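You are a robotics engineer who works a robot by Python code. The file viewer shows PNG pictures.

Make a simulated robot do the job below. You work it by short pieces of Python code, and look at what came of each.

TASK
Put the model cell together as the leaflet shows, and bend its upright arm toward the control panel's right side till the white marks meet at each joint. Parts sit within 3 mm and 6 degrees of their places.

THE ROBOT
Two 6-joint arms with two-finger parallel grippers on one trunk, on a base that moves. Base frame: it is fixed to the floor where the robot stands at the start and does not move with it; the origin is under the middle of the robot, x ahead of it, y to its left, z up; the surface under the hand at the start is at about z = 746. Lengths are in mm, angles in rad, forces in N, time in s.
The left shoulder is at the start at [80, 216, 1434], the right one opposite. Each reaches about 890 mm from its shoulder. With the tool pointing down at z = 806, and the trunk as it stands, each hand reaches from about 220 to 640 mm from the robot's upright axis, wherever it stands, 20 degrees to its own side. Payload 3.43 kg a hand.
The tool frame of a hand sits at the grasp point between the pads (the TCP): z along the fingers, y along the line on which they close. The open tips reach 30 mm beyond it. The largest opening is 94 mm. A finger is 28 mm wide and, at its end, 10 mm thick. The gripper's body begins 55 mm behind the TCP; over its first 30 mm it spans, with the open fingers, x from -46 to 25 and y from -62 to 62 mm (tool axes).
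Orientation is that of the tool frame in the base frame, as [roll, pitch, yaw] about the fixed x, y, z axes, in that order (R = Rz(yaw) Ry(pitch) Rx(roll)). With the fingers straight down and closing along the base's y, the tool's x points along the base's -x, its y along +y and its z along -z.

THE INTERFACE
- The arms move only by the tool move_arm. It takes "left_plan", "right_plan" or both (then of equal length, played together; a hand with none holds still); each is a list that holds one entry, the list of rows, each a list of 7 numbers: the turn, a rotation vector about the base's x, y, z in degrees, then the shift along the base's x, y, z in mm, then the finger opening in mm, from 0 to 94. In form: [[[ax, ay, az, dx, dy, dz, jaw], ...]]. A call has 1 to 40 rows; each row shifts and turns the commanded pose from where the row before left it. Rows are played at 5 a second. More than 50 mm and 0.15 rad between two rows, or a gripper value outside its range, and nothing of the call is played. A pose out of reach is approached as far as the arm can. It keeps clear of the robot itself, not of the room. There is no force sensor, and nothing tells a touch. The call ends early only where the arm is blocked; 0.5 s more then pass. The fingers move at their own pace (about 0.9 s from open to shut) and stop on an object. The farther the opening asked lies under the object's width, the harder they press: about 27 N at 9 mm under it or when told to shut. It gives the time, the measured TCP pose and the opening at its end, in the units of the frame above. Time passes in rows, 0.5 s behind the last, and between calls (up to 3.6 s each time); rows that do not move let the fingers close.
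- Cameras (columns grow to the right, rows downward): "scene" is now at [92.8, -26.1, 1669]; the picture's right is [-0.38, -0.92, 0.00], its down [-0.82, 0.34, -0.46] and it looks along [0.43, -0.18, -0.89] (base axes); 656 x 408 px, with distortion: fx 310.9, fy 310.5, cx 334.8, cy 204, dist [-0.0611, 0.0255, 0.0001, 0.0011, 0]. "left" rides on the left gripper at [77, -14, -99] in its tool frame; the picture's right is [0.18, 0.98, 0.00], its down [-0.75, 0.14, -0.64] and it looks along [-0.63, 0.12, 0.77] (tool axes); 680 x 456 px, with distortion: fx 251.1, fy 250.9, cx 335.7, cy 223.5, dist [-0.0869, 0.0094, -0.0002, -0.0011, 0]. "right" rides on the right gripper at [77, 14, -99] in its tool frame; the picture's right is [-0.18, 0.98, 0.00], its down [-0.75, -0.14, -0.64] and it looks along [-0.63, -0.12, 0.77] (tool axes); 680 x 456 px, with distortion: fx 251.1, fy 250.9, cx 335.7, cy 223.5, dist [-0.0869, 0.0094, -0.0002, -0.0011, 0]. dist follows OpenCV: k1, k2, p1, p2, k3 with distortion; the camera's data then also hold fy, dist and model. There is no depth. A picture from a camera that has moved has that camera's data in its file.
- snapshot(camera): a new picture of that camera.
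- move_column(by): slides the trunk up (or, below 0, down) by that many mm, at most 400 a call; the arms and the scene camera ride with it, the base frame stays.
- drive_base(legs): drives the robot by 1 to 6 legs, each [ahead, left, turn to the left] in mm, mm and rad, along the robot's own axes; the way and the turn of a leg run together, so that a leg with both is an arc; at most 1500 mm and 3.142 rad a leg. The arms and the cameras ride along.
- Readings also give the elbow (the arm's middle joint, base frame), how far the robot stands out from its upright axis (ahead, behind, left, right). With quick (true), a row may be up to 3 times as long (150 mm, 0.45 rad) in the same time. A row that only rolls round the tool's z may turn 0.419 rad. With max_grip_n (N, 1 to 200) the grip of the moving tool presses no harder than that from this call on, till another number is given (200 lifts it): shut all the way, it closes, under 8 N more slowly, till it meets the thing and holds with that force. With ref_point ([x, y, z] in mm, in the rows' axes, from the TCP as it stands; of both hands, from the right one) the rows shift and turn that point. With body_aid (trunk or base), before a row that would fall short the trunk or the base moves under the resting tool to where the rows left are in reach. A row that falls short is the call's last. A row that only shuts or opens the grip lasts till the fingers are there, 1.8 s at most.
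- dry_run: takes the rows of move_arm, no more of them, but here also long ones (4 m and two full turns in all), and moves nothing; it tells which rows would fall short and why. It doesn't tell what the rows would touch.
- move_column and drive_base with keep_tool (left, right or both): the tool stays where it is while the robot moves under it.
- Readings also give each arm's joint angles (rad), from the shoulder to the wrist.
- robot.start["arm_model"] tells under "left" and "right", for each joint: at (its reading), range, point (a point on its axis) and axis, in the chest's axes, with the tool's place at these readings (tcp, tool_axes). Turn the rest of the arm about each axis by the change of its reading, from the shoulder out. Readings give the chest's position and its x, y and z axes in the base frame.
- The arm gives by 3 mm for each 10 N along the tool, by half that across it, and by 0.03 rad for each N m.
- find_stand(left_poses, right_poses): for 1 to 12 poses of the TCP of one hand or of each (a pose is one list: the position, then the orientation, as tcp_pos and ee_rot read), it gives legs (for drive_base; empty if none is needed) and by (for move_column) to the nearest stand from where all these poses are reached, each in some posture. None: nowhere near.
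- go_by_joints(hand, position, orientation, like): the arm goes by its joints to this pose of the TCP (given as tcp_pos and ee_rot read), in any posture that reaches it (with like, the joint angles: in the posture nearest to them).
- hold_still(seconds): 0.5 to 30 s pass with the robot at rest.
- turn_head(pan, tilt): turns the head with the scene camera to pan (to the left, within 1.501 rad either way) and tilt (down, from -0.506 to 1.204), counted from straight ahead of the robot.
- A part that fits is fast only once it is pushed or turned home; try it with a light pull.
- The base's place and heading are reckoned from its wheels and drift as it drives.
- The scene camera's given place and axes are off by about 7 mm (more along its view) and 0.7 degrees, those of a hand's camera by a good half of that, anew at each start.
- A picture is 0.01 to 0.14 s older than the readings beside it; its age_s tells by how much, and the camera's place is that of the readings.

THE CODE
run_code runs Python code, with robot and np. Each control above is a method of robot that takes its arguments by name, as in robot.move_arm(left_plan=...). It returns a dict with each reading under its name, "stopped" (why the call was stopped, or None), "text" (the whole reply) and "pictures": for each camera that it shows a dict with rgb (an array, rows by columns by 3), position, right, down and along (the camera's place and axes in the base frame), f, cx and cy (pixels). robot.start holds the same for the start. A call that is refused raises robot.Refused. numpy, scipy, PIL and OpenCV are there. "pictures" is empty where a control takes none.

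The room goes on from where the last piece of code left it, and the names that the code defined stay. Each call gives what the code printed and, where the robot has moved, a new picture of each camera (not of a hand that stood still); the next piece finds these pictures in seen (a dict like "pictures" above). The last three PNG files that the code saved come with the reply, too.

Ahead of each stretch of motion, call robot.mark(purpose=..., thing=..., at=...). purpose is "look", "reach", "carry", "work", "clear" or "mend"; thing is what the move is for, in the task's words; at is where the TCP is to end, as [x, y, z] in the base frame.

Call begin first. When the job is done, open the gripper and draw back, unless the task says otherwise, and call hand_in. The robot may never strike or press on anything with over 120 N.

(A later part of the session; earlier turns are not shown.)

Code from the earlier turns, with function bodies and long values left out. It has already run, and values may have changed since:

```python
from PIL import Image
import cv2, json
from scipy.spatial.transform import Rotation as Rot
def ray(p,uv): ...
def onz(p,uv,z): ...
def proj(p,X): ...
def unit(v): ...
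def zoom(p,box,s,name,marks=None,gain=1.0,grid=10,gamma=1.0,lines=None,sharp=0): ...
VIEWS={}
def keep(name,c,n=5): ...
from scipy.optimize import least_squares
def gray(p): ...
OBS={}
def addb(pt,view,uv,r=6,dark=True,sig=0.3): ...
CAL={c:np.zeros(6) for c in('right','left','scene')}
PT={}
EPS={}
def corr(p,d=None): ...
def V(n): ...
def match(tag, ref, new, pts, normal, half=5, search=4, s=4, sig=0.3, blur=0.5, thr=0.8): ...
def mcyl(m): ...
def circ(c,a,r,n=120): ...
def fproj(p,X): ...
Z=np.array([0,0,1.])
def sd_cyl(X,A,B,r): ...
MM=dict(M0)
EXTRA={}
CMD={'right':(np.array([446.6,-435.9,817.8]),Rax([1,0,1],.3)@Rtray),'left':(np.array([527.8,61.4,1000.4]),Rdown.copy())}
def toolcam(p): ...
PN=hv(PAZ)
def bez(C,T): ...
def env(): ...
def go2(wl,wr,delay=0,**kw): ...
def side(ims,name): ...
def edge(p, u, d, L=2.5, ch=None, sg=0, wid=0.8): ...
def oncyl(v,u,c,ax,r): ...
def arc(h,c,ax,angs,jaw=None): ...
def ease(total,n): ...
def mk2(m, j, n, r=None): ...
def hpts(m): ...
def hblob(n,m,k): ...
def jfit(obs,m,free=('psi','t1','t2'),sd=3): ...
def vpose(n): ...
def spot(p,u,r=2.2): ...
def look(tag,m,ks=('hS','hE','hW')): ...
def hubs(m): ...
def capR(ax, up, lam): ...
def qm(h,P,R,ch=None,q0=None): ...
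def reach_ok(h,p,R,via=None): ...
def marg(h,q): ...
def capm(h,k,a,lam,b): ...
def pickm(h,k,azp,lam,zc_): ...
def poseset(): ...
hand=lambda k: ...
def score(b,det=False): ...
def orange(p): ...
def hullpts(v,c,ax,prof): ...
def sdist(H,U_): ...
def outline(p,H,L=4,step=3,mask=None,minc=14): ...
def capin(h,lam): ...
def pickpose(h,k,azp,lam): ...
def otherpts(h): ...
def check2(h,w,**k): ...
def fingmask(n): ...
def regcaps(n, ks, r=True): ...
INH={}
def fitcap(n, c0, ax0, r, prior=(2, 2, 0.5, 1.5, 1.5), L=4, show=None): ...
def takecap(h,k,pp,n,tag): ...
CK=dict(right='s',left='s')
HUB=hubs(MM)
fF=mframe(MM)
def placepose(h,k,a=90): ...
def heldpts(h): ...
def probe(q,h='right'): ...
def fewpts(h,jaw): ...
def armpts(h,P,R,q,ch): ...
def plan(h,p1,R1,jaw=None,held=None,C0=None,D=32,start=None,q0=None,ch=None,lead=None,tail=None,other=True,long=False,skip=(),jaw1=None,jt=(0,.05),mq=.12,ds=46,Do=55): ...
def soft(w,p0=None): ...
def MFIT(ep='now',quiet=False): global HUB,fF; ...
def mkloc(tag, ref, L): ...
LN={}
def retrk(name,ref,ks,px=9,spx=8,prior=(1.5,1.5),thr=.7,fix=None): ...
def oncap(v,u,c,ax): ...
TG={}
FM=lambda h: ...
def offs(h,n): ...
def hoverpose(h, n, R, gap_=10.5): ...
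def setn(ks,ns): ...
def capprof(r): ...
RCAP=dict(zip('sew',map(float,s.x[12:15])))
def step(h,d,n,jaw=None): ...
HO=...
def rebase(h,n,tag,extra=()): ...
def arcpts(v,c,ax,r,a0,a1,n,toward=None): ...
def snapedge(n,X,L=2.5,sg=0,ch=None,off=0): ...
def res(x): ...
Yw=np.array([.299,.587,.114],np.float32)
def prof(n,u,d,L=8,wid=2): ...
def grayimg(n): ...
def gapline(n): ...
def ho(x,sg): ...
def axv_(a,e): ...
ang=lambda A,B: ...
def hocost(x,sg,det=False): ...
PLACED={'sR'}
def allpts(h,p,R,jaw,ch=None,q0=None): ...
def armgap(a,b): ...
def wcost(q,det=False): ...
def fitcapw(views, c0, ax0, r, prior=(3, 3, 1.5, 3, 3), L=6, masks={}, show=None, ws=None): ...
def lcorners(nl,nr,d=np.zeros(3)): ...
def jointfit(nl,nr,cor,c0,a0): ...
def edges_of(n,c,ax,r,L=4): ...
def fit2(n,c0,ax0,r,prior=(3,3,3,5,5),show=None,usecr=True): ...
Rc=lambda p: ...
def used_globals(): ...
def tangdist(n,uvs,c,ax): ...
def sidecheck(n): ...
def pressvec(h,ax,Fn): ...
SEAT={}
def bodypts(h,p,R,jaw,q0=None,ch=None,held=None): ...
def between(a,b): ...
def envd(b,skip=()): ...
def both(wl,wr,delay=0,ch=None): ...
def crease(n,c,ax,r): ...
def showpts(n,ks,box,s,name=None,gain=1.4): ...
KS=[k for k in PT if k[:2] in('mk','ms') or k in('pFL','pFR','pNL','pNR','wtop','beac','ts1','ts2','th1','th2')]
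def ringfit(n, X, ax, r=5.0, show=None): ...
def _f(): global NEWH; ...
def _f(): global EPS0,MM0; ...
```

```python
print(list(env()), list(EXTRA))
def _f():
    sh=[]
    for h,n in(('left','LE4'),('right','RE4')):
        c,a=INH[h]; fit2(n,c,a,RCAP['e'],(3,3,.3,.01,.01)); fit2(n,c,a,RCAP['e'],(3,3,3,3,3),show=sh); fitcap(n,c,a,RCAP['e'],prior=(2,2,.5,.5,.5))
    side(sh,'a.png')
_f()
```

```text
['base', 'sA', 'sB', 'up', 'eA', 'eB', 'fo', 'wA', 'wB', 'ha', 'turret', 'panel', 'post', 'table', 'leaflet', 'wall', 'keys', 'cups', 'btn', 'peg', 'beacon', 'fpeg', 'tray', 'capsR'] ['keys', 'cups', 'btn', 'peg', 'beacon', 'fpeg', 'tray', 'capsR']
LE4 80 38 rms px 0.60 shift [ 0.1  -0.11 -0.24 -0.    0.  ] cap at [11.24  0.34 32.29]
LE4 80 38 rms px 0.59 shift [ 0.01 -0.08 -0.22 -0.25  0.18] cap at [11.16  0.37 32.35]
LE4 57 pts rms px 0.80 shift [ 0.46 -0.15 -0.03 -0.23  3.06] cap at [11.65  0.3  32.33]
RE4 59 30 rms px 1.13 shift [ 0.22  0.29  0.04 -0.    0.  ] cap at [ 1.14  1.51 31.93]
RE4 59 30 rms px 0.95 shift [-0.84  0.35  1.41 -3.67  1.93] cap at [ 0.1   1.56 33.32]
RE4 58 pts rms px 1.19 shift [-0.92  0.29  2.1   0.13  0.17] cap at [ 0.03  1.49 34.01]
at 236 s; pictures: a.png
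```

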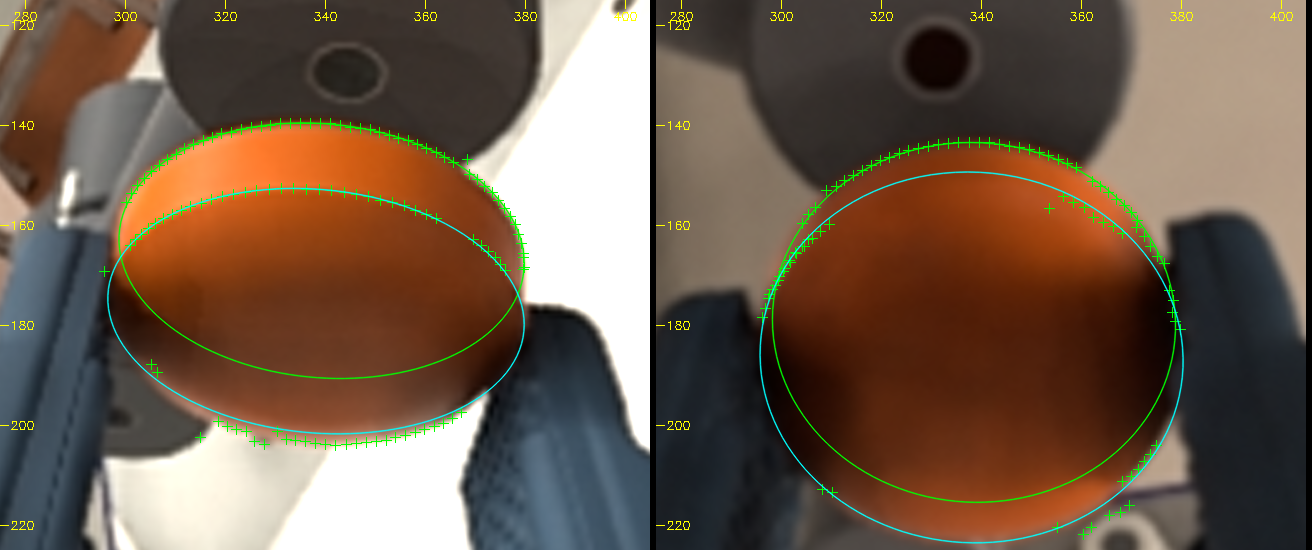

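```python
INH['right']=(np.array([1.05,1.3,31.9]),INH['right'][1])
def solids():
    C={k:c for k,c in mcyl(MM).items() if k not in('wh','eh')}
    for k in PLACED:
        if k in HUB: c,ax=HUB[k]; C['cap'+k]=(c,c-ax*9.5,RCAP[k[0]])
    C['turret']=(np.array([MM['bx'],MM['by'],752]),np.array([MM['bx'],MM['by'],837]),30)
    return C
def esamples(keys):
    C=solids(); S=[]
    for k in keys:
        a,b,r=C[k]; L=np.linalg.norm(b-a); ax=unit(b-a)
        for t in np.arange(2.5,L-2,3.5 if L<70 else 6):
            for sg in(1,-1): S.append(('s',k,a+ax*t,ax,r,sg))
        if k[:2] in('sA','sB','eA','eB','wA','wB','ca'):
            for e,c in enumerate((a,b)):
                for X in circ(c,ax,r,40)[:-1]: S.append(('c',k,c,ax,r,(X-c)/r))
    return S
def epoint(s,o,bias=0):
    ty,k,c,ax,r,x=s; r=r+bias
    if ty=='c': return c+x*r,np.cross(ax,x),x
    w=o-c; w=w-ax*(w@ax); D=np.linalg.norm(w); w/=D; nn=w*r/D+x*np.cross(ax,w)*np.sqrt(1-(r/D)**2); return c+nn*r,ax,nn
def heldmask(n):
    h=VIEWS[n]['cam']; m=fingmask(n)
    if CK.get(h) in RCAP:
        H=hullpts(toolcam(VIEWS[n]),*INH[h],capprof(RCAP[CK[h]])); return lambda u:m(u) and sdist(H,u[None])[0]>3.5
    return m
def evis(n,S,m=None):
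    v=V(n); o=v['position']; C=solids(); m=m or heldmask(n); out=[]
    for i,s in enumerate(S):
        X,T,nn=epoint(s,o)
        if (X-o)@v['along']<30: continue
        u,u2=fproj(v,np.array([X,X+T*.5])); t=unit(u2-u); N=np.array([t[1],-t[0]])
        if not(5<u[0]<674 and 5<u[1]) or not all(m(u+N*q) for q in(-3,0,3)): continue
        d=unit(o-X); P=X+d*np.arange(2.5,130,2.5)[:,None]
        if min(sd_cyl(P,*c).min() for c in C.values())<-.3: continue
        out.append((i,u,N))
    return out
def emeas(n,u,N,L,sg=0):
    t,Sx=prof(n,u,N,L+2,1.); Y=Sx@Yw; g=Y[4:]-Y[:-4]; tt=t[2:-2]; ok=np.abs(tt)<=L; gg=np.abs(g) if sg==0 else g*sg; i=np.argmax(np.where(ok,gg,-1e9))
    if gg[i]<7 or abs(tt[i])>L-.4: return None
    s_=np.sign(g[i]); e=edge(VIEWS[n],u+N*tt[i],N,.8,sg=s_,wid=1.); return (e-u)@N,s_,gg[i]
ET={}
def eref(h,n,keys,pts=(),show=None,m=None):
    S=esamples(keys); v=V(n); R_={}; mk=[]
    for i,u,N in evis(n,S,m):
        e=emeas(n,u,N,3.)
        if e is None: continue
        X=epoint(S[i],v['position'])[0]; mm=np.linalg.norm(X-v['position'])/251; t=np.array([-N[1],N[0]])
        # the offset as a shift of the point in space, across the line of sight
        o,d=ray(v,u+N*e[0]); R_[i]=(o+d*((X-o)@d)-X,e[1],e[2]); mk.append(u+N*e[0])
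    ET[h]=(n,S,R_,list(pts)); print(n,len(R_),'edge samples')
    if show is not None: show.append(zoom(VIEWS[n],(20,0,660,270),2,None,gain=1.4,marks=mk,grid=0))
def etrk(h,n,show=None,prior=(1.3,1.5),m=None,init=None):
    ref,S,R_,pts=ET[h]; EPS[n]=(EPS.get(ref,np.zeros(6))*.6 if init is None else init).copy(); e0=EPS[n].copy(); p=VIEWS[n]; d={}; hm=m or heldmask(n)
    for k in pts:
        v=V(n); mmpx=np.linalg.norm(PT[k]-v['position'])/251; u=proj(v,PT[k])[0]
        if u.min()<9 or u[0]>670 or not all(hm(u+o) for o in np.array([[0,0],[1,1],[1,-1],[-1,1],[-1,-1]])*6): continue
        match('',ref,n,[k],LN[k],half=8*mmpx,search=7*mmpx,s=3/mmpx,blur=.7*mmpx,thr=.75)
        if n in OBS[k]: d[k]=OBS[k].pop(n)[0]
    for it,L in enumerate((4.5,2.5,1.6)):
        v=V(n); o=v['position']; A=[]
        for i,u,N in evis(n,S,m):
            if i not in R_: continue
            X=epoint(S[i],o)[0]+R_[i][0]; u=fproj(v,X[None])[0]; e=emeas(n,u,N,L,R_[i][1])
            if e is not None and e[2]>.35*R_[i][2]: A.append((X,u+N*e[0],N))
        X,U_,N=[np.array(a) for a in zip(*A)]; XP=np.array([PT[k] for k in d]).reshape(-1,3); UP=np.array(list(d.values())).reshape(-1,2)
        def res(e):
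            w=corr(p,CAL[p['cam']]+e); return np.r_[((fproj(w,X)-U_)*N).sum(1)/.45,((fproj(w,XP)-UP).ravel()/.2 if len(d) else []),(e-e0)/np.repeat(prior,3)]
        s=least_squares(res,EPS[n],loss='cauchy',f_scale=1.2); EPS[n]=s.x
    r=s.fun[:len(X)]*.45; print(n,len(X),'edges, median |r| %.2f px;'%np.median(np.abs(r)),len(d),'points',(s.fun[len(X):-6]*.2).round(1),'eps',s.x)
    if show is not None: show.append(zoom(VIEWS[n],(20,0,660,270),2,None,gain=1.4,marks=np.vstack([U_[np.abs(r)<.6],UP]),grid=0))
def _f():
    sh=[]
    kl=mkloc('le4_','LE4',[(OBS['pNL']['LE4'][0],PT['pNL']),(OBS['pNR']['LE4'][0],PT['pNR']),(OBS['ms0']['LE4'][0],PT['ms0']),(OBS['ms4']['LE4'][0],PT['ms4']),((324.5,61),oncyl(V('LE4'),(324.5,61),*mcyl(MM)['eB']) if False else fF['E']+fF['l']*MM['c1']+Z*20),((520,92),fF['S']+fF['l']*MM['a0']+unit(Z-fF['v'])*28)]); setn(kl,[Z,Z,PN,PN,'E','S'])
    kr=mkloc('re4_','RE4',[(OBS['pFL']['RE4'][0],PT['pFL'])]); setn(kr,[Z])
    # put the two white marks on the hubs' surfaces
    for k,c,r in((kl[4],fF['E'],MM['rE']),(kl[5],fF['S'],MM['rS'])):
        o,d=ray(V('LE4'),OBS[k]['LE4'][0]); t=np.arange(50,400,.05); Q=o+d*t[:,None]-c; Q-=np.outer(Q@fF['l'],fF['l']); PT[k]=o+d*t[np.argmax(np.linalg.norm(Q,axis=1)<r)]; print(k,(PT[k]-c)@fF['l'])
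    setn(kl[4:],['E','S'])
    eref('left','LE4',['eA','eB','up','sA','sB','capsL','capsR'],kl,show=sh); eref('right','RE4',['eA','eB','up','sB','capsR','capsL'],kr,show=sh)
    Image.fromarray(np.vstack(sh)).save('a.png')
    offs('left','LE4'); offs('right','RE4')
_f()
```

```text
le4_4 -30.561660283880194
le4_5 -31.94183416463694
LE4 327 edge samples
RE4 173 edge samples
left cap - hole (in, v, z) [-31.19   0.73   0.9 ] tilt deg [ 0.1  -0.09] cmd-true [ 0.45 -0.43 -0.53]
right cap - hole (in, v, z) [-30.32  22.18  -0.25] tilt deg [0.36 0.36] cmd-true [ 2.4  -0.65  0.54]
at 236 s; pictures: a.png
```

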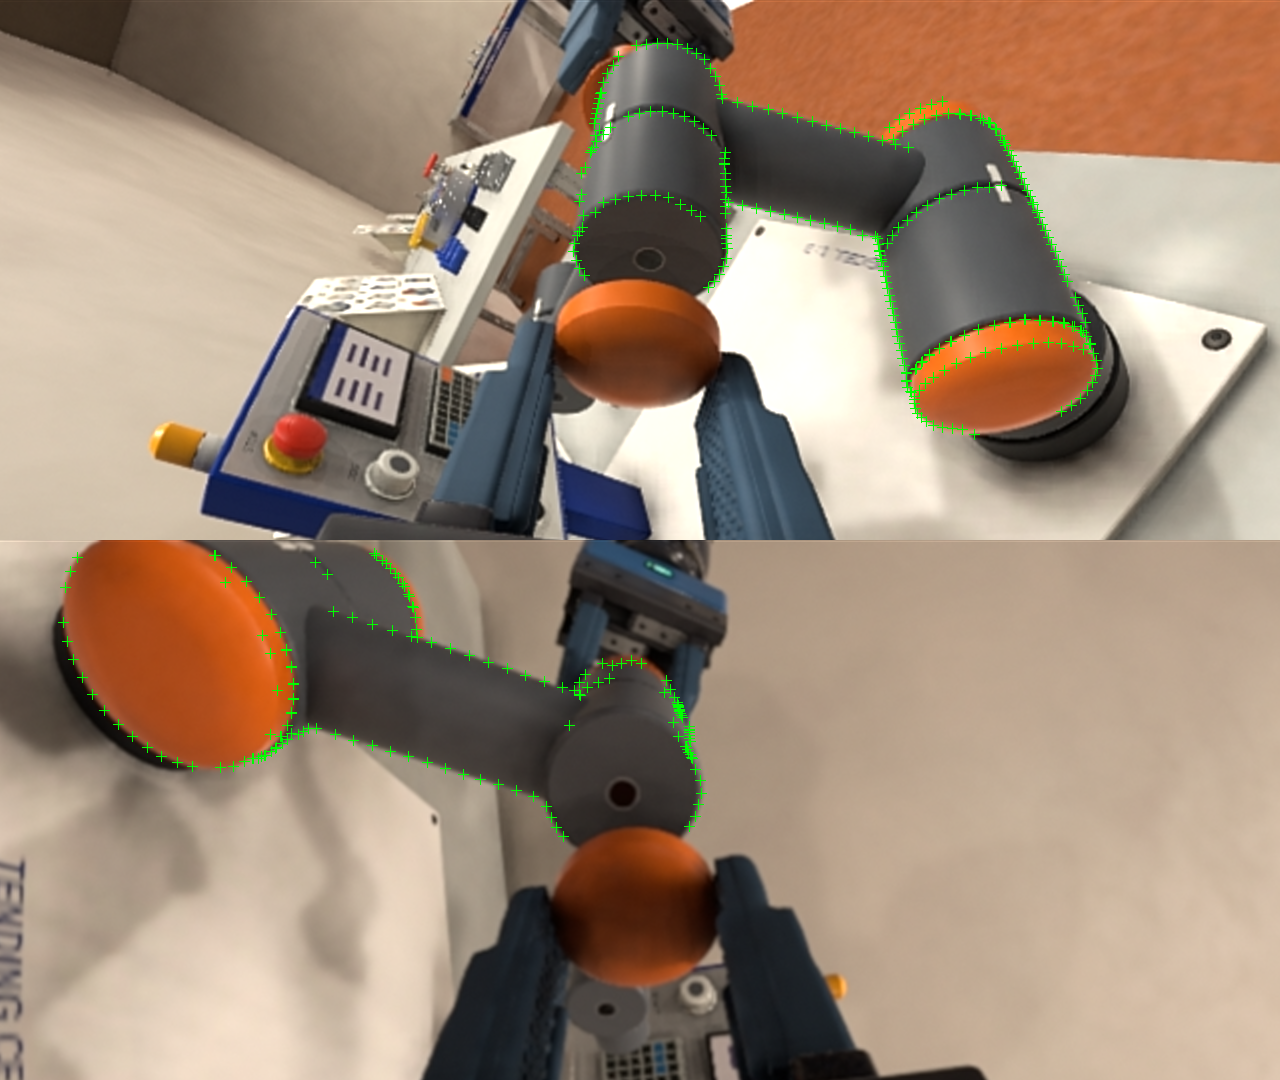

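```python
def aimcmd(h,n,o,sq=True,k=1.):
    Fm=FM(h); p,Rt=vpose(n); pc,Rc_0=CMD[h]; ci,ai=INH[h]
    dR_=Rot.align_vectors([Fm[0]],[Rt@ai])[0].as_matrix() if sq else np.eye(3)
    return TG[h]+Fm.T@np.array(o)-dR_@Rt@ci+(pc-p)*k,dR_@Rc_0
AIM={'left':(-.8,.5),'right':(-.5,0.)}
def both_look(tag,show=True):
    sh=[]
    for h,c in(('left','L'),('right','R')): keep(c+tag,h,5); etrk(h,c+tag,show=sh)
    d={h:offs(h,c+tag) for h,c in(('left','L'),('right','R'))}
    if show: Image.fromarray(np.vstack(sh)).save('a.png')
    return d
def _f():
    pl,Rl=aimcmd('left','LE4',(-11.5,*AIM['left'])); pr,Rr=aimcmd('right','RE4',(-12,*AIM['right']),k=.8); p0=CMD['right'][0]; ax=FM('right')[0]
    wl=[(CMD['left'][0]+(pl-CMD['left'][0])*t,Rl,None,50) for t in(.3,.6,.85,1)]
    wr=[(x,Rr,None,50) for x in bez([p0,pr-ax*14,pr],np.array([.2,.45,.75,1]))]
    robot.mark(purpose='carry',thing='medium caps: pegs to the holes in both ends of the elbow joint',at=[float(x) for x in pr+ax*11])
    go2(wl,wr); both_look('E5')
_f()
```

```text
left at [562.06 -25.76 949.22] err [ 0.94 -0.24 -0.92] rot err [-0.08 -0.15  0.36] gap 46.0 q [-0.075, 0.227, 0.0, 1.141, 1.351, -1.573, 0.271]
right at [ 422.63 -131.22  947.36] err [-1.13 -0.04  0.12] rot err [ 0.14 -0.12 -0.58] gap 45.2 q [0.553, -0.23, 0.0, 1.499, 1.567, -1.593, -0.3]
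t 237.0 None [134.5, 183.8, 1437.4]
no le4_1 0.49050352
LE5 285 edges, median |r| 0.13 px; 5 points [ 0.   0.1  0.   0.2 -0.1 -0.   0.1  0.   0.1 -0. ] eps [-0.69 -1.23  0.36 -1.65  3.02  2.17]
no re4_0 0.52167934
RE5 127 edges, median |r| 0.16 px; 0 points [] eps [ 0.28  2.32 -0.99 -0.64  1.29 -0.11]
left cap - hole (in, v, z) [-11.58  -0.77  -0.04] tilt deg [ 0.11 -0.16] cmd-true [ 0.52 -0.38 -0.08]
right cap - hole (in, v, z) [-12.81  -0.71   0.23] tilt deg [ 0.44 -0.11] cmd-true [ 2.73 -0.06  0.14]
at 237 s; pictures: scene, right, left, a.png
```

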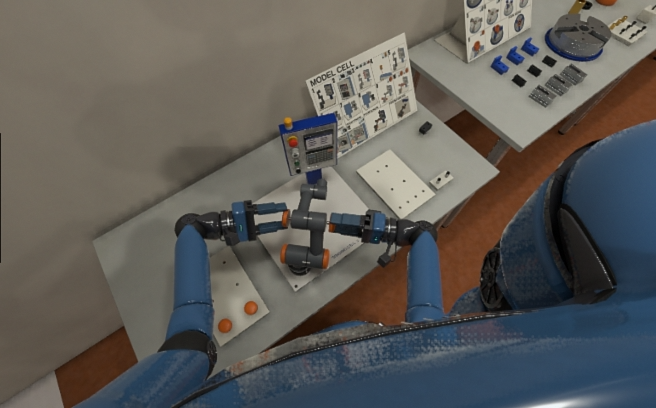

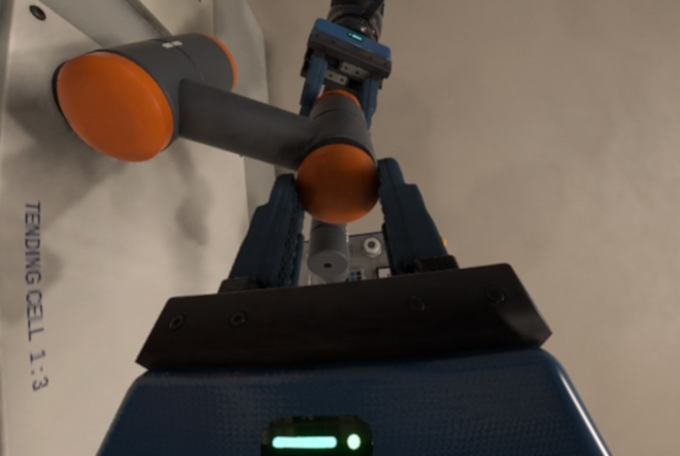

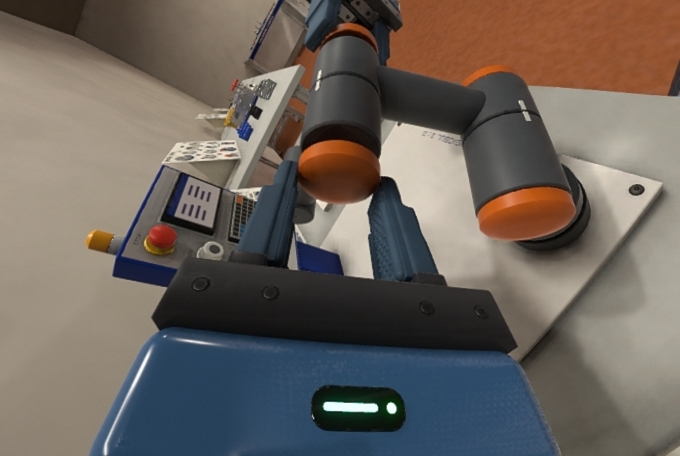

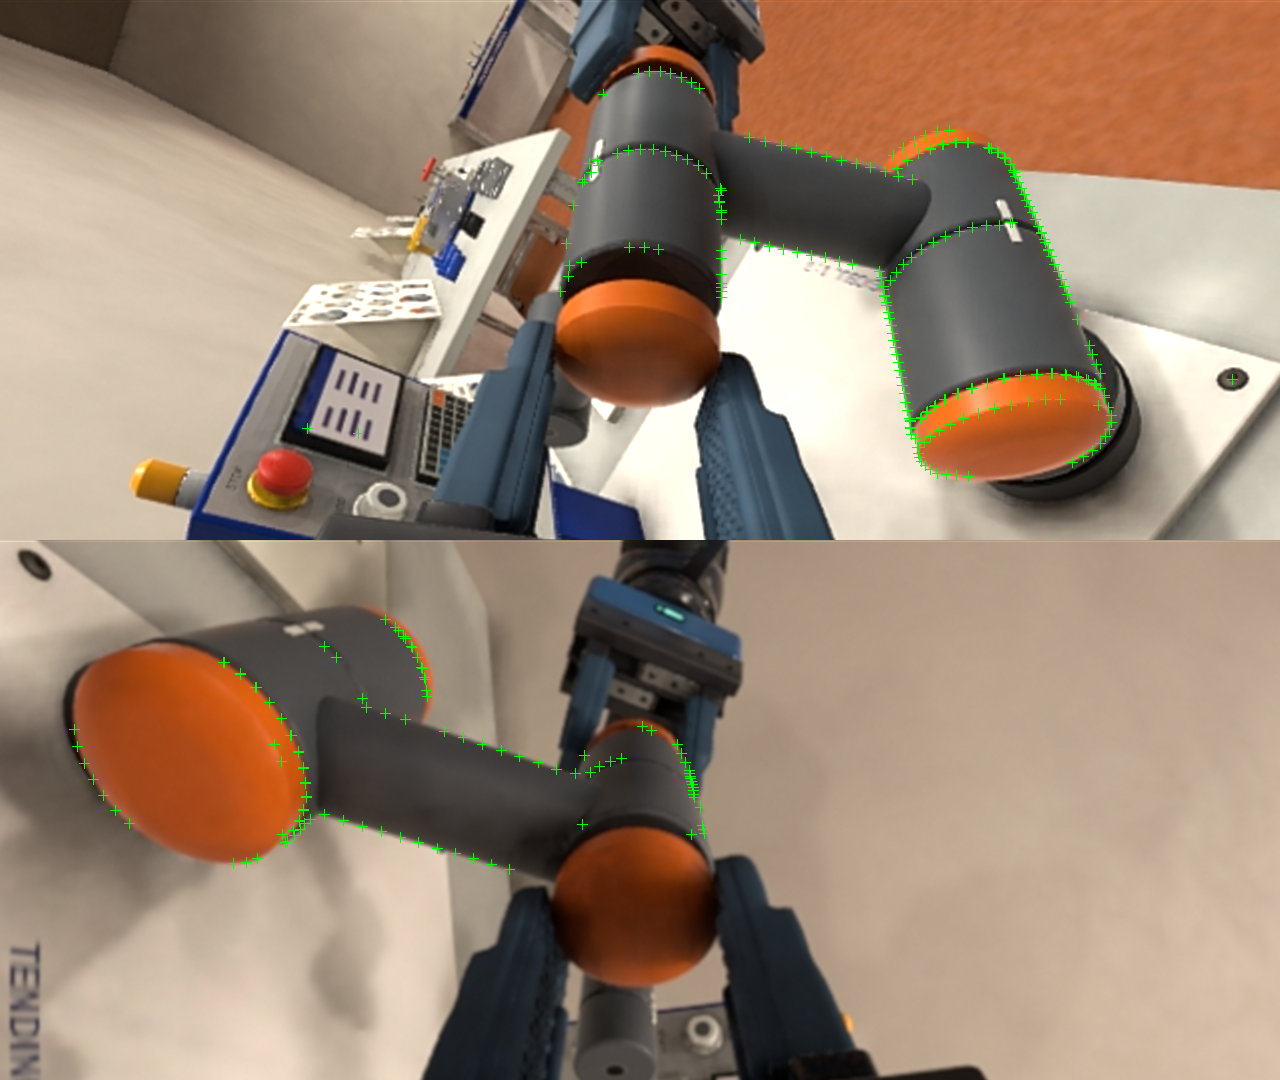

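```python
def _f():
    addb('pNL','RE5',(37,12),r=10); print(OBS['pNL']['RE5'][0]-proj(V('RE5'),PT['pNL'])[0]); OBS['pNL'].pop('RE5')
    kr=mkloc('re5_','RE5',[((37.5,12.5),PT['pNL']),((172,44.5),fF['S']+fF['l']*MM['a0']+unit(Z-fF['v'])*28),((32,215),onz(V('RE5'),(32,215),753.3)),((327.5,264.5),hpts(MM)['hW'])]); setn(kr,[Z,'S',Z,fF['l']])
    eref('right','RE5',['eA','eB','up','sB','sA','capsR','capsL'],kr)
    kl=[]
    for k in ET['left'][3]:
        if k!='le4_1': kl.append(k)
    kl2=mkloc('le5_','LE5',[(proj(V('LE5'),PT[k])[0],PT[k]) for k in kl]); setn(kl2,[LN[k] for k in kl]); eref('left','LE5',['eA','eB','up','sA','sB','capsL','capsR'],kl2)
    pl,Rl=aimcmd('left','LE5',(-4.6,*AIM['left']),sq=False); pr,Rr=aimcmd('right','RE5',(-4.3,*AIM['right']),sq=False)
    def way(h,p1):
        p0=CMD[h][0]; ax=FM(h)[0]; d=p1-p0; lat=d-ax*(d@ax); return [(p0+lat+ax*(d@ax)*t,None,None,50) for t in(.25,.5,.75,1)]
    robot.mark(purpose='work',thing='medium caps: press both into the elbow joint at once',at=[float(x) for x in pr+FM('right')[0]*3.5])
    go2(way('left',pl),way('right',pr)); both_look('E6')
_f()
```

```text
[-0.84 -0.97]
RE5 225 edge samples
LE5 314 edge samples
left at [556.59 -29.3  950.21] err [ 1.11  0.32 -0.47] rot err [ 0.01 -0.23  0.45] gap 46.0 q [-0.089, 0.215, 0.0, 1.159, 1.353, -1.559, 0.281]
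right at [ 430.28 -127.18  947.36] err [-0.48 -0.85  0.35] rot err [ 0.15 -0.27 -0.17] gap 45.2 q [0.518, -0.225, 0.0, 1.494, 1.58, -1.567, -0.3]
t 238.3 None [134.3, 184.1, 1437.4]
LE6 287 edges, median |r| 0.10 px; 5 points [ 0.   0.  -0.   0.3 -0.1  0.   0.  -0.1  0.1 -0.1] eps [-0.14 -0.6   0.7  -1.82  1.58  0.28]
RE6 211 edges, median |r| 0.09 px; 3 points [-0.5 -0.3  0.1 -0.1 -0.1  0.1] eps [ 0.35  0.25 -1.16 -4.29  0.19  2.98]
left cap - hole (in, v, z) [-5.11 -0.7   0.39] tilt deg [ 0.29 -0.22] cmd-true [ 1.02 -0.37  0.  ]
right cap - hole (in, v, z) [-3.85 -0.44  0.22] tilt deg [ 0.21 -0.03] cmd-true [ 2.28 -0.25 -0.04]
at 238 s; pictures: scene, right, left, a.png
```

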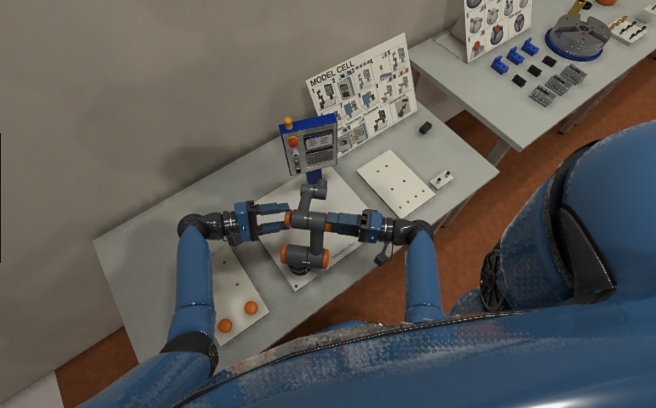

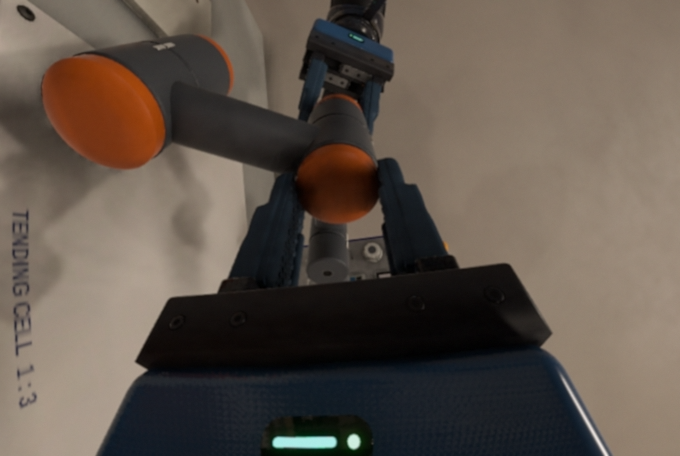

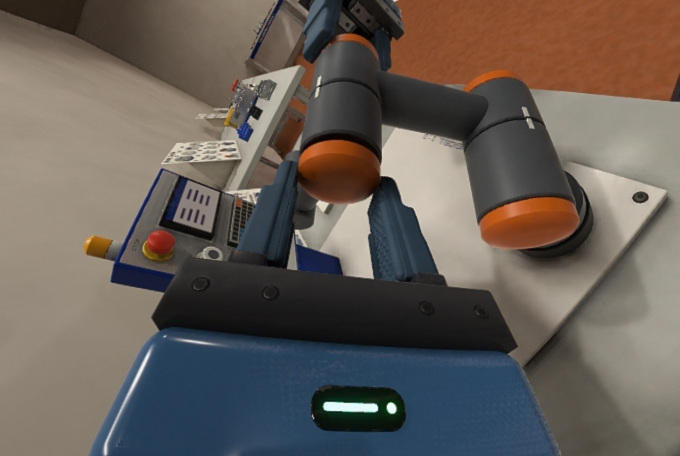

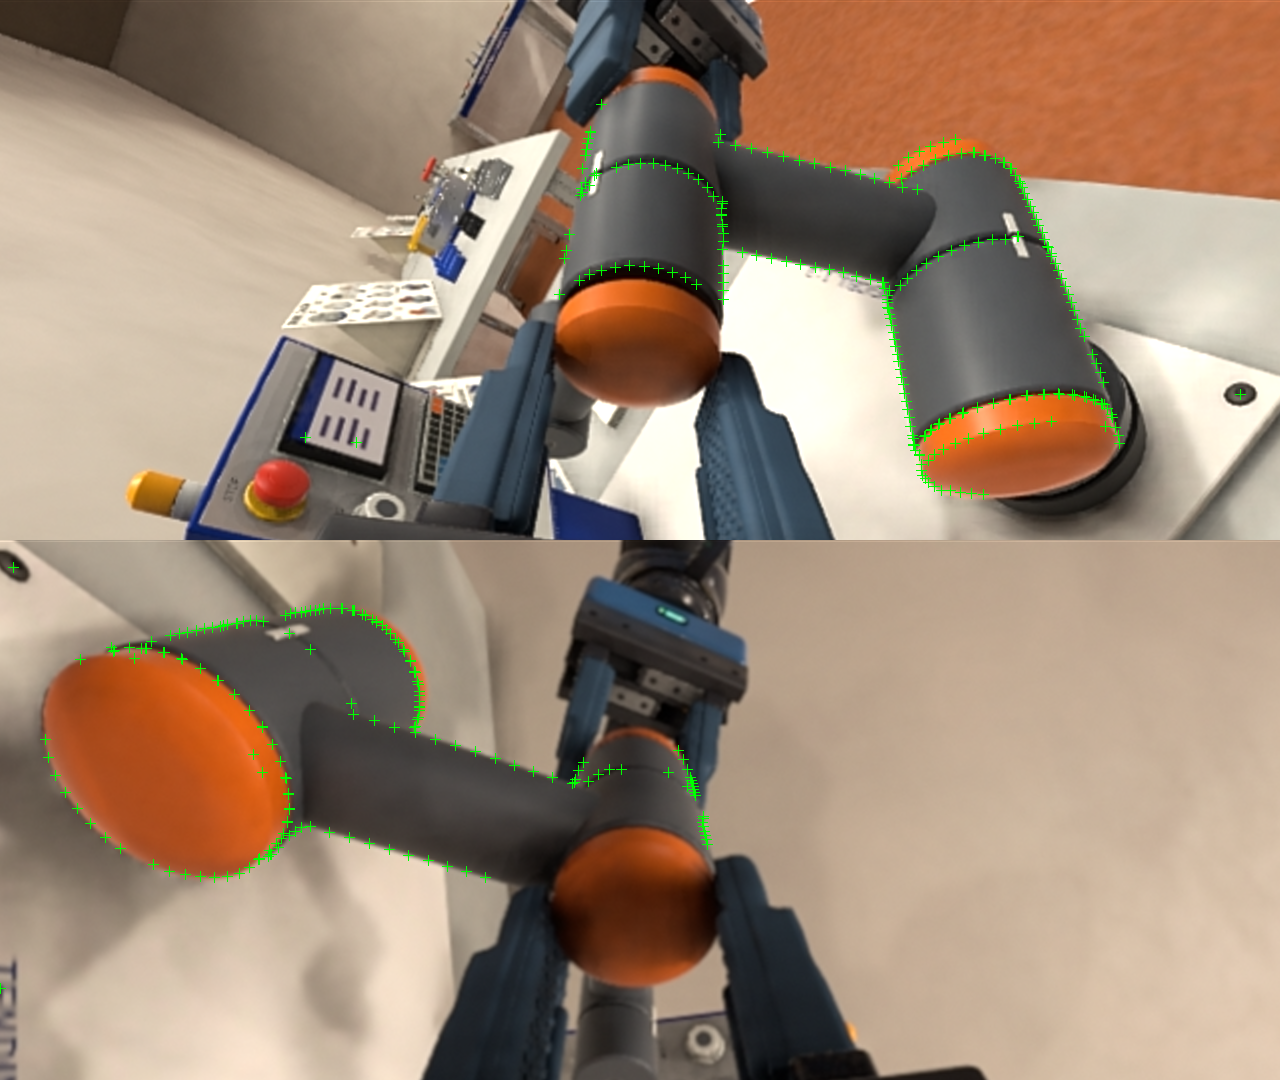

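```python
def press_both(rem,Fn=31,n=4):
    w={}
    for h in rem:
        ax=FM(h)[0]; s=CMD[h][0]+ax*rem[h]; SEAT[h]=s; p0=CMD[h][0]
        w[h]=[(p0+(s-p0)*t,None,None,50) for t in(.5,1)]+[(s+pressvec(h,ax,Fn*(i+1)/n),None,None,50) for i in range(n)]
    go2(w['left'],w['right'])
press_both({'left':3.8,'right':3.0}); both_look('E7')
def _f():
    for h,n in(('left','LE7'),('right','RE7')): fit2(n,*INH[h],RCAP['e'],(3,3,.3,.01,.01))
    side([zoom(VIEWS[n],(280,10,400,230),4,None,gain=1.6) for n in('LE7','RE7')],'b.png')
_f()
```

```text
left at [552.97 -32.45 949.75] err [ 6.47  5.66 -0.05] rot err [ 0.22 -0.2   0.81] gap 46.0 q [-0.096, 0.208, 0.0, 1.168, 1.354, -1.546, 0.288]
right at [ 431.07 -126.45  946.74] err [-9.63 -7.35 -0.28] rot err [ 0.25 -0.24 -0.49] gap 45.2 q [0.508, -0.229, 0.0, 1.497, 1.583, -1.552, -0.3]
t 239.7 None [133.7, 182.4, 1437.8]
LE7 270 edges, median |r| 0.12 px; 5 points [ 0.1 -0.1  0.   0.5 -0.1  0.3  0.  -0.1 -0.  -0.2] eps [-0.51 -0.82  0.1   0.03  0.71  3.02]
RE7 197 edges, median |r| 0.09 px; 3 points [-1.  -0.6  0.  -0.2 -0.7  0.1] eps [ 1.47  0.32 -0.63 -0.77  0.84  0.38]
left cap - hole (in, v, z) [-0.17 -0.59  0.23] tilt deg [ 0.47 -0.35] cmd-true [ 8.32  1.17 -0.82]
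right cap - hole (in, v, z) [-2.37 -0.64  0.26] tilt deg [0.32 0.  ] cmd-true [13.1   0.05 -0.05]
LE7 75 36 rms px 1.09 shift [-0.1   0.23 -0.01  0.    0.  ] cap at [11.15  0.68 32.58]
RE7 77 15 rms px 0.57 shift [ 0.18 -0.13 -0.06  0.   -0.  ] cap at [ 1.23  1.17 31.84]
at 240 s; pictures: scene, left, a.png, b.png
```

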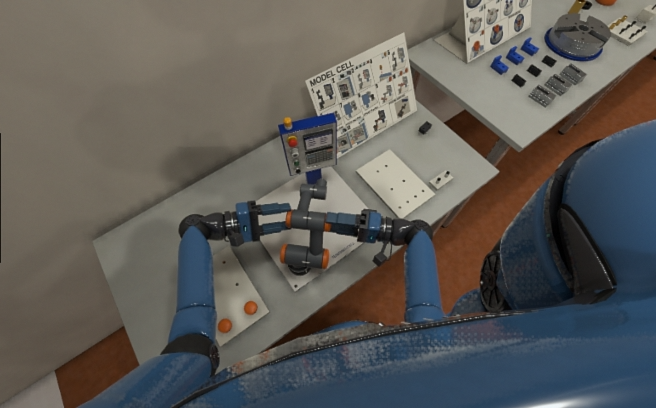

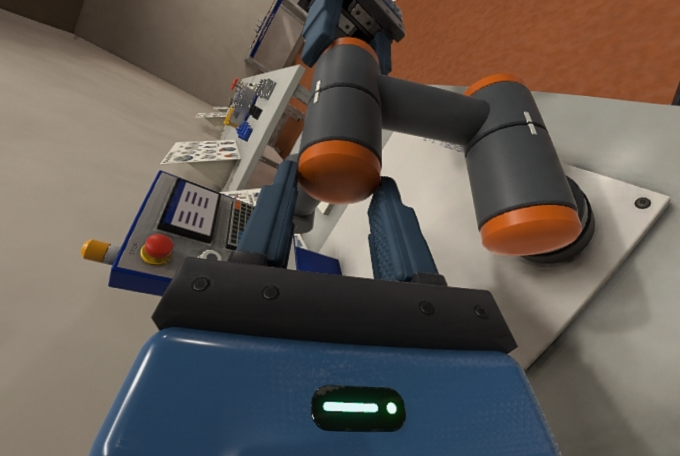

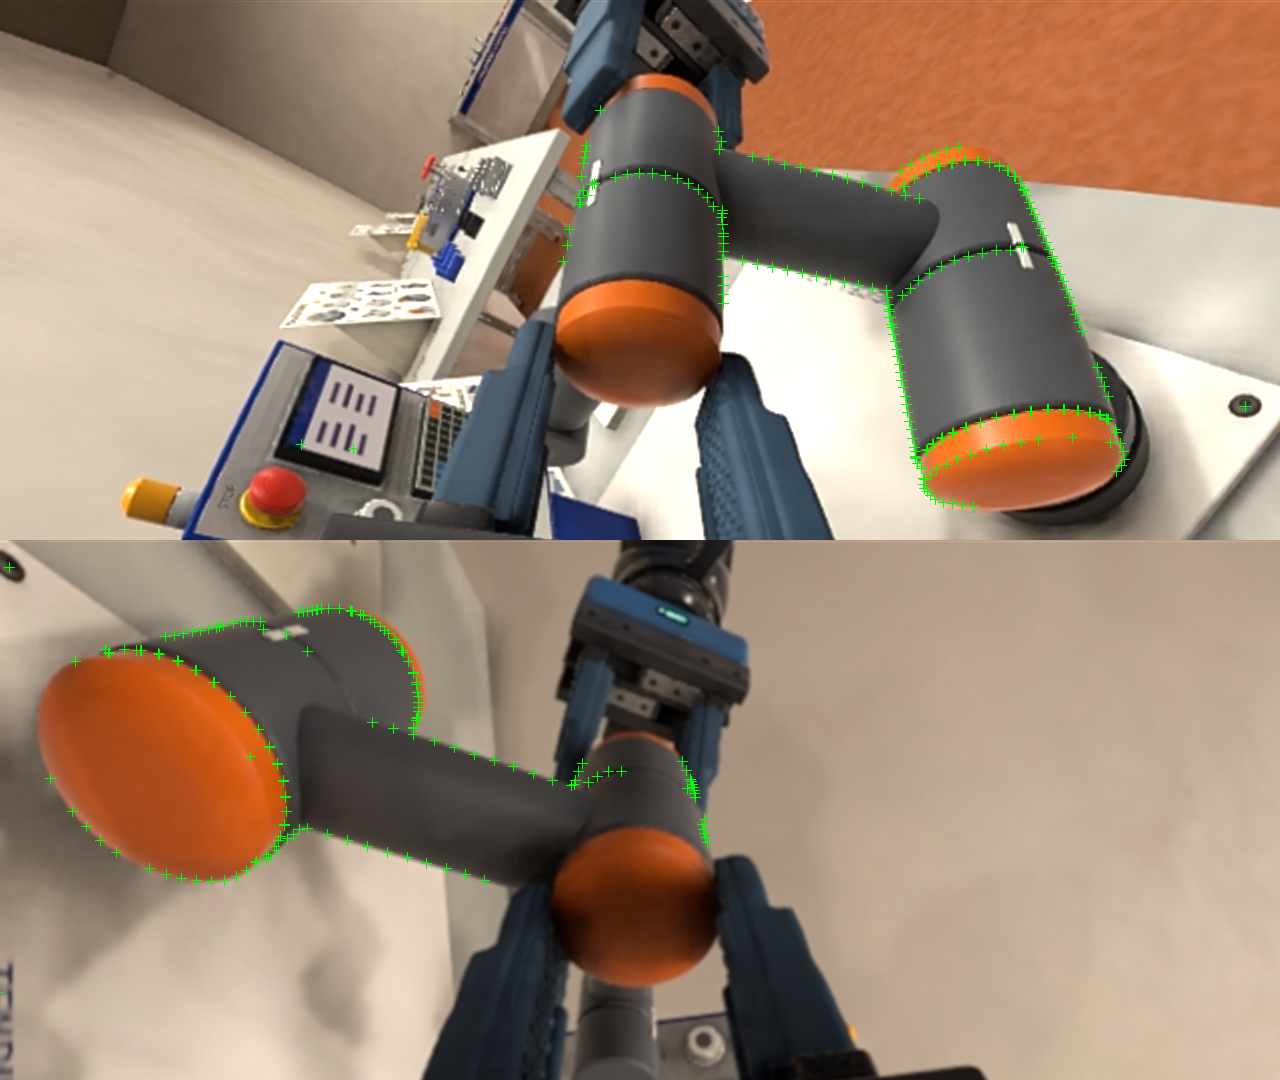

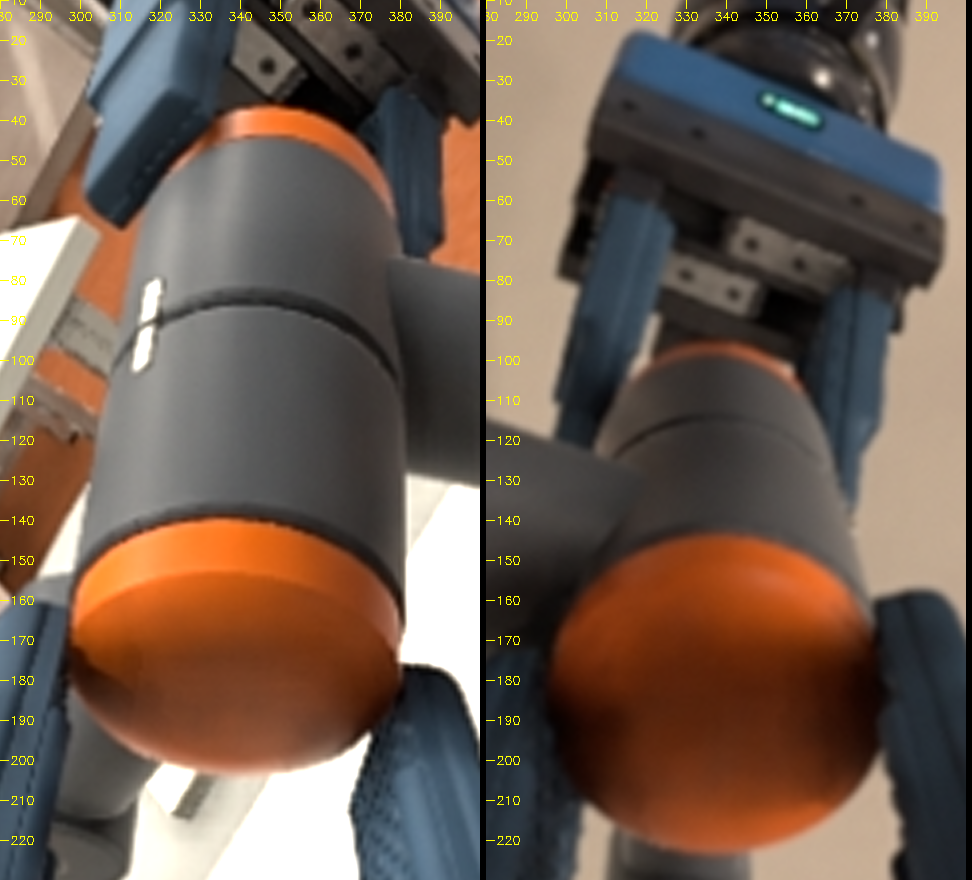

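```python
def rimcheck(n,k,u0,dirn=(0,-1),L=9,rh=None):
    # along the hub's top line as the camera sees it: where the hub ends and where the cap's rim ends (mm outward of the mapped face)
    v=V(n); c,ax=HUB[k]; o=v['position']; w=o-c; w=unit(w-ax*(w@ax)); rh=rh or {'s':MM['rS'],'e':MM['rE'],'w':MM['rW']}[k[0]]
    out=[]
    for a in(-12,0,12):
        ww=Rot.from_rotvec(ax*np.radians(a)).apply(w); s=np.arange(-5,18,.25); P=fproj(v,c+ww*RCAP[k[0]]-ax*s[:,None]).astype(np.float32); C=cv2.remap(VIEWS[n]['rgbf'],P[None,:,0],P[None,:,1],cv2.INTER_CUBIC)[0]; out.append(C)
    C=np.mean(out,0); g=np.gradient(C[:,0]-C[:,2]); gy=np.gradient(C@Yw)
    cen=lambda g:(lambda i:(lambda w_:(s[max(i-8,0):i+9]@w_/w_.sum()))(np.clip(g[max(i-8,0):i+9]-g[i]*.5,0,None)))(g.argmax())
    print(n,k,'orange from %.2f to %.2f; luminance up %.2f down %.2f'%(cen(g),cen(-g),cen(gy),cen(-gy)),'mm/px %.2f'%(.25/np.linalg.norm(P[1]-P[0])))
for n in('LE5','LE6','LE7'): rimcheck(n,'eR',None)
rimcheck('LE7','sR',None); rimcheck('LE7','eL',None); rimcheck('LE7','sL',None)
for n in('RE5','RE6','RE7'): rimcheck(n,'eL',None)
side([zoom(VIEWS[n],(315,15,385,65),6,None,gain=1.6) for n in('LE5','LE6','LE7')],'b.png')
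```

```text
LE5 eR orange from 9.61 to 17.41; luminance up 10.50 down 1.69 mm/px 1.29
LE6 eR orange from 1.75 to 11.55; luminance up 2.80 down 11.16 mm/px 1.23
LE7 eR orange from 1.41 to 10.59; luminance up 1.89 down 10.27 mm/px 1.18
LE7 sR orange from 1.70 to 11.17; luminance up 2.44 down 11.22 mm/px 1.10
LE7 eL orange from -0.21 to 8.40; luminance up -0.18 down 8.31 mm/px 0.69
LE7 sL orange from 0.13 to 14.48; luminance up 0.40 down -2.27 mm/px 0.64
RE5 eL orange from 6.42 to 17.65; luminance up 13.56 down 5.52 mm/px 3.10
RE6 eL orange from 5.85 to 16.80; luminance up 8.84 down 16.83 mm/px 2.93
RE7 eL orange from 4.15 to 14.96; luminance up 4.26 down 13.76 mm/px 2.87
at 240 s; pictures: b.png
```

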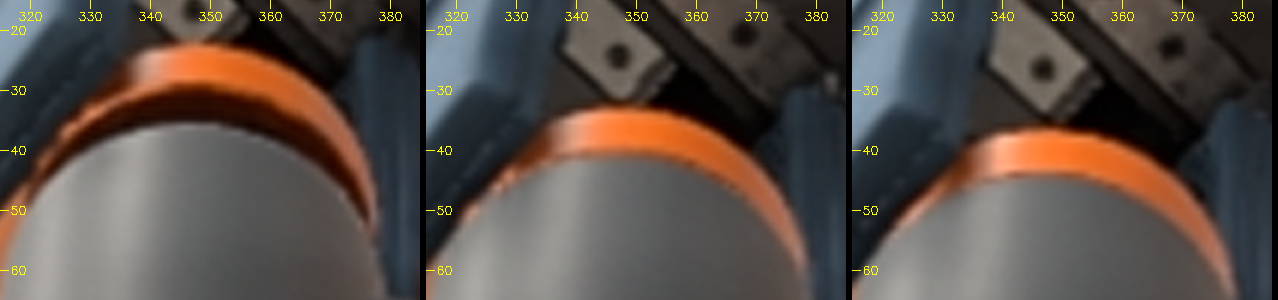

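```python
def open_both(adj,jaw):
    w={}
    for h in adj:
        ax=FM(h)[0]; s=SEAT[h]+ax*adj[h]; w[h]=[(s+pressvec(h,ax,18),None,None,50),(s+pressvec(h,ax,7),None,None,50),(s+pressvec(h,ax,4),None,jaw,50)]
    go2(w['left'],w['right'])
robot.mark(purpose='clear',thing='medium caps on the elbow joint',at=[float(x) for x in SEAT['right']])
open_both({'left':.9,'right':-1.4},58); both_look('E8',False)
rimcheck('LE8','eR',None); rimcheck('LE8','eL',None)
side([zoom(VIEWS[n],(270,10,410,230),4,None,gain=1.6) for n in('LE8','RE8')],'b.png')
```

```text
left at [552.63 -33.73 948.62] err [ 1.71 -0.53 -1.95] rot err [ 0.15 -0.08  0.04] gap 58.1 q [-0.103, 0.213, 0.0, 1.161, 1.354, -1.552, 0.284]
right at [ 432.89 -125.08  946.68] err [-0.13 -0.4  -0.33] rot err [ 0.22 -0.2  -0.49] gap 58.3 q [0.506, -0.229, 0.0, 1.496, 1.583, -1.55, -0.302]
t 240.8 None [135.8, 182.9, 1437.4]
LE8 263 edges, median |r| 0.11 px; 5 points [ 0.2 -0.1  0.1  0.7 -0.   0.5  0.1 -0.1 -0.3 -0.2] eps [-1.35 -1.74  0.09 -2.45  0.69  1.77]
no re5_2 0.4738418
RE8 187 edges, median |r| 0.09 px; 2 points [-2.5 -1.4  0.2 -0.2] eps [ 0.02  0.34 -0.28 -1.33  1.85  0.52]
left cap - hole (in, v, z) [ 1.27 -0.31 -0.18] tilt deg [-0.15 -0.24] cmd-true [ 0.46 -0.83  0.43]
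right cap - hole (in, v, z) [-0.19 -0.4  -0.02] tilt deg [0.39 0.03] cmd-true [ 1.41 -0.19  0.24]
LE8 eR orange from 1.51 to 10.90; luminance up 2.29 down 10.53 mm/px 1.19
LE8 eL orange from 0.26 to 8.91; luminance up 0.28 down 8.84 mm/px 0.69
at 241 s; pictures: scene, right, left, b.png
```

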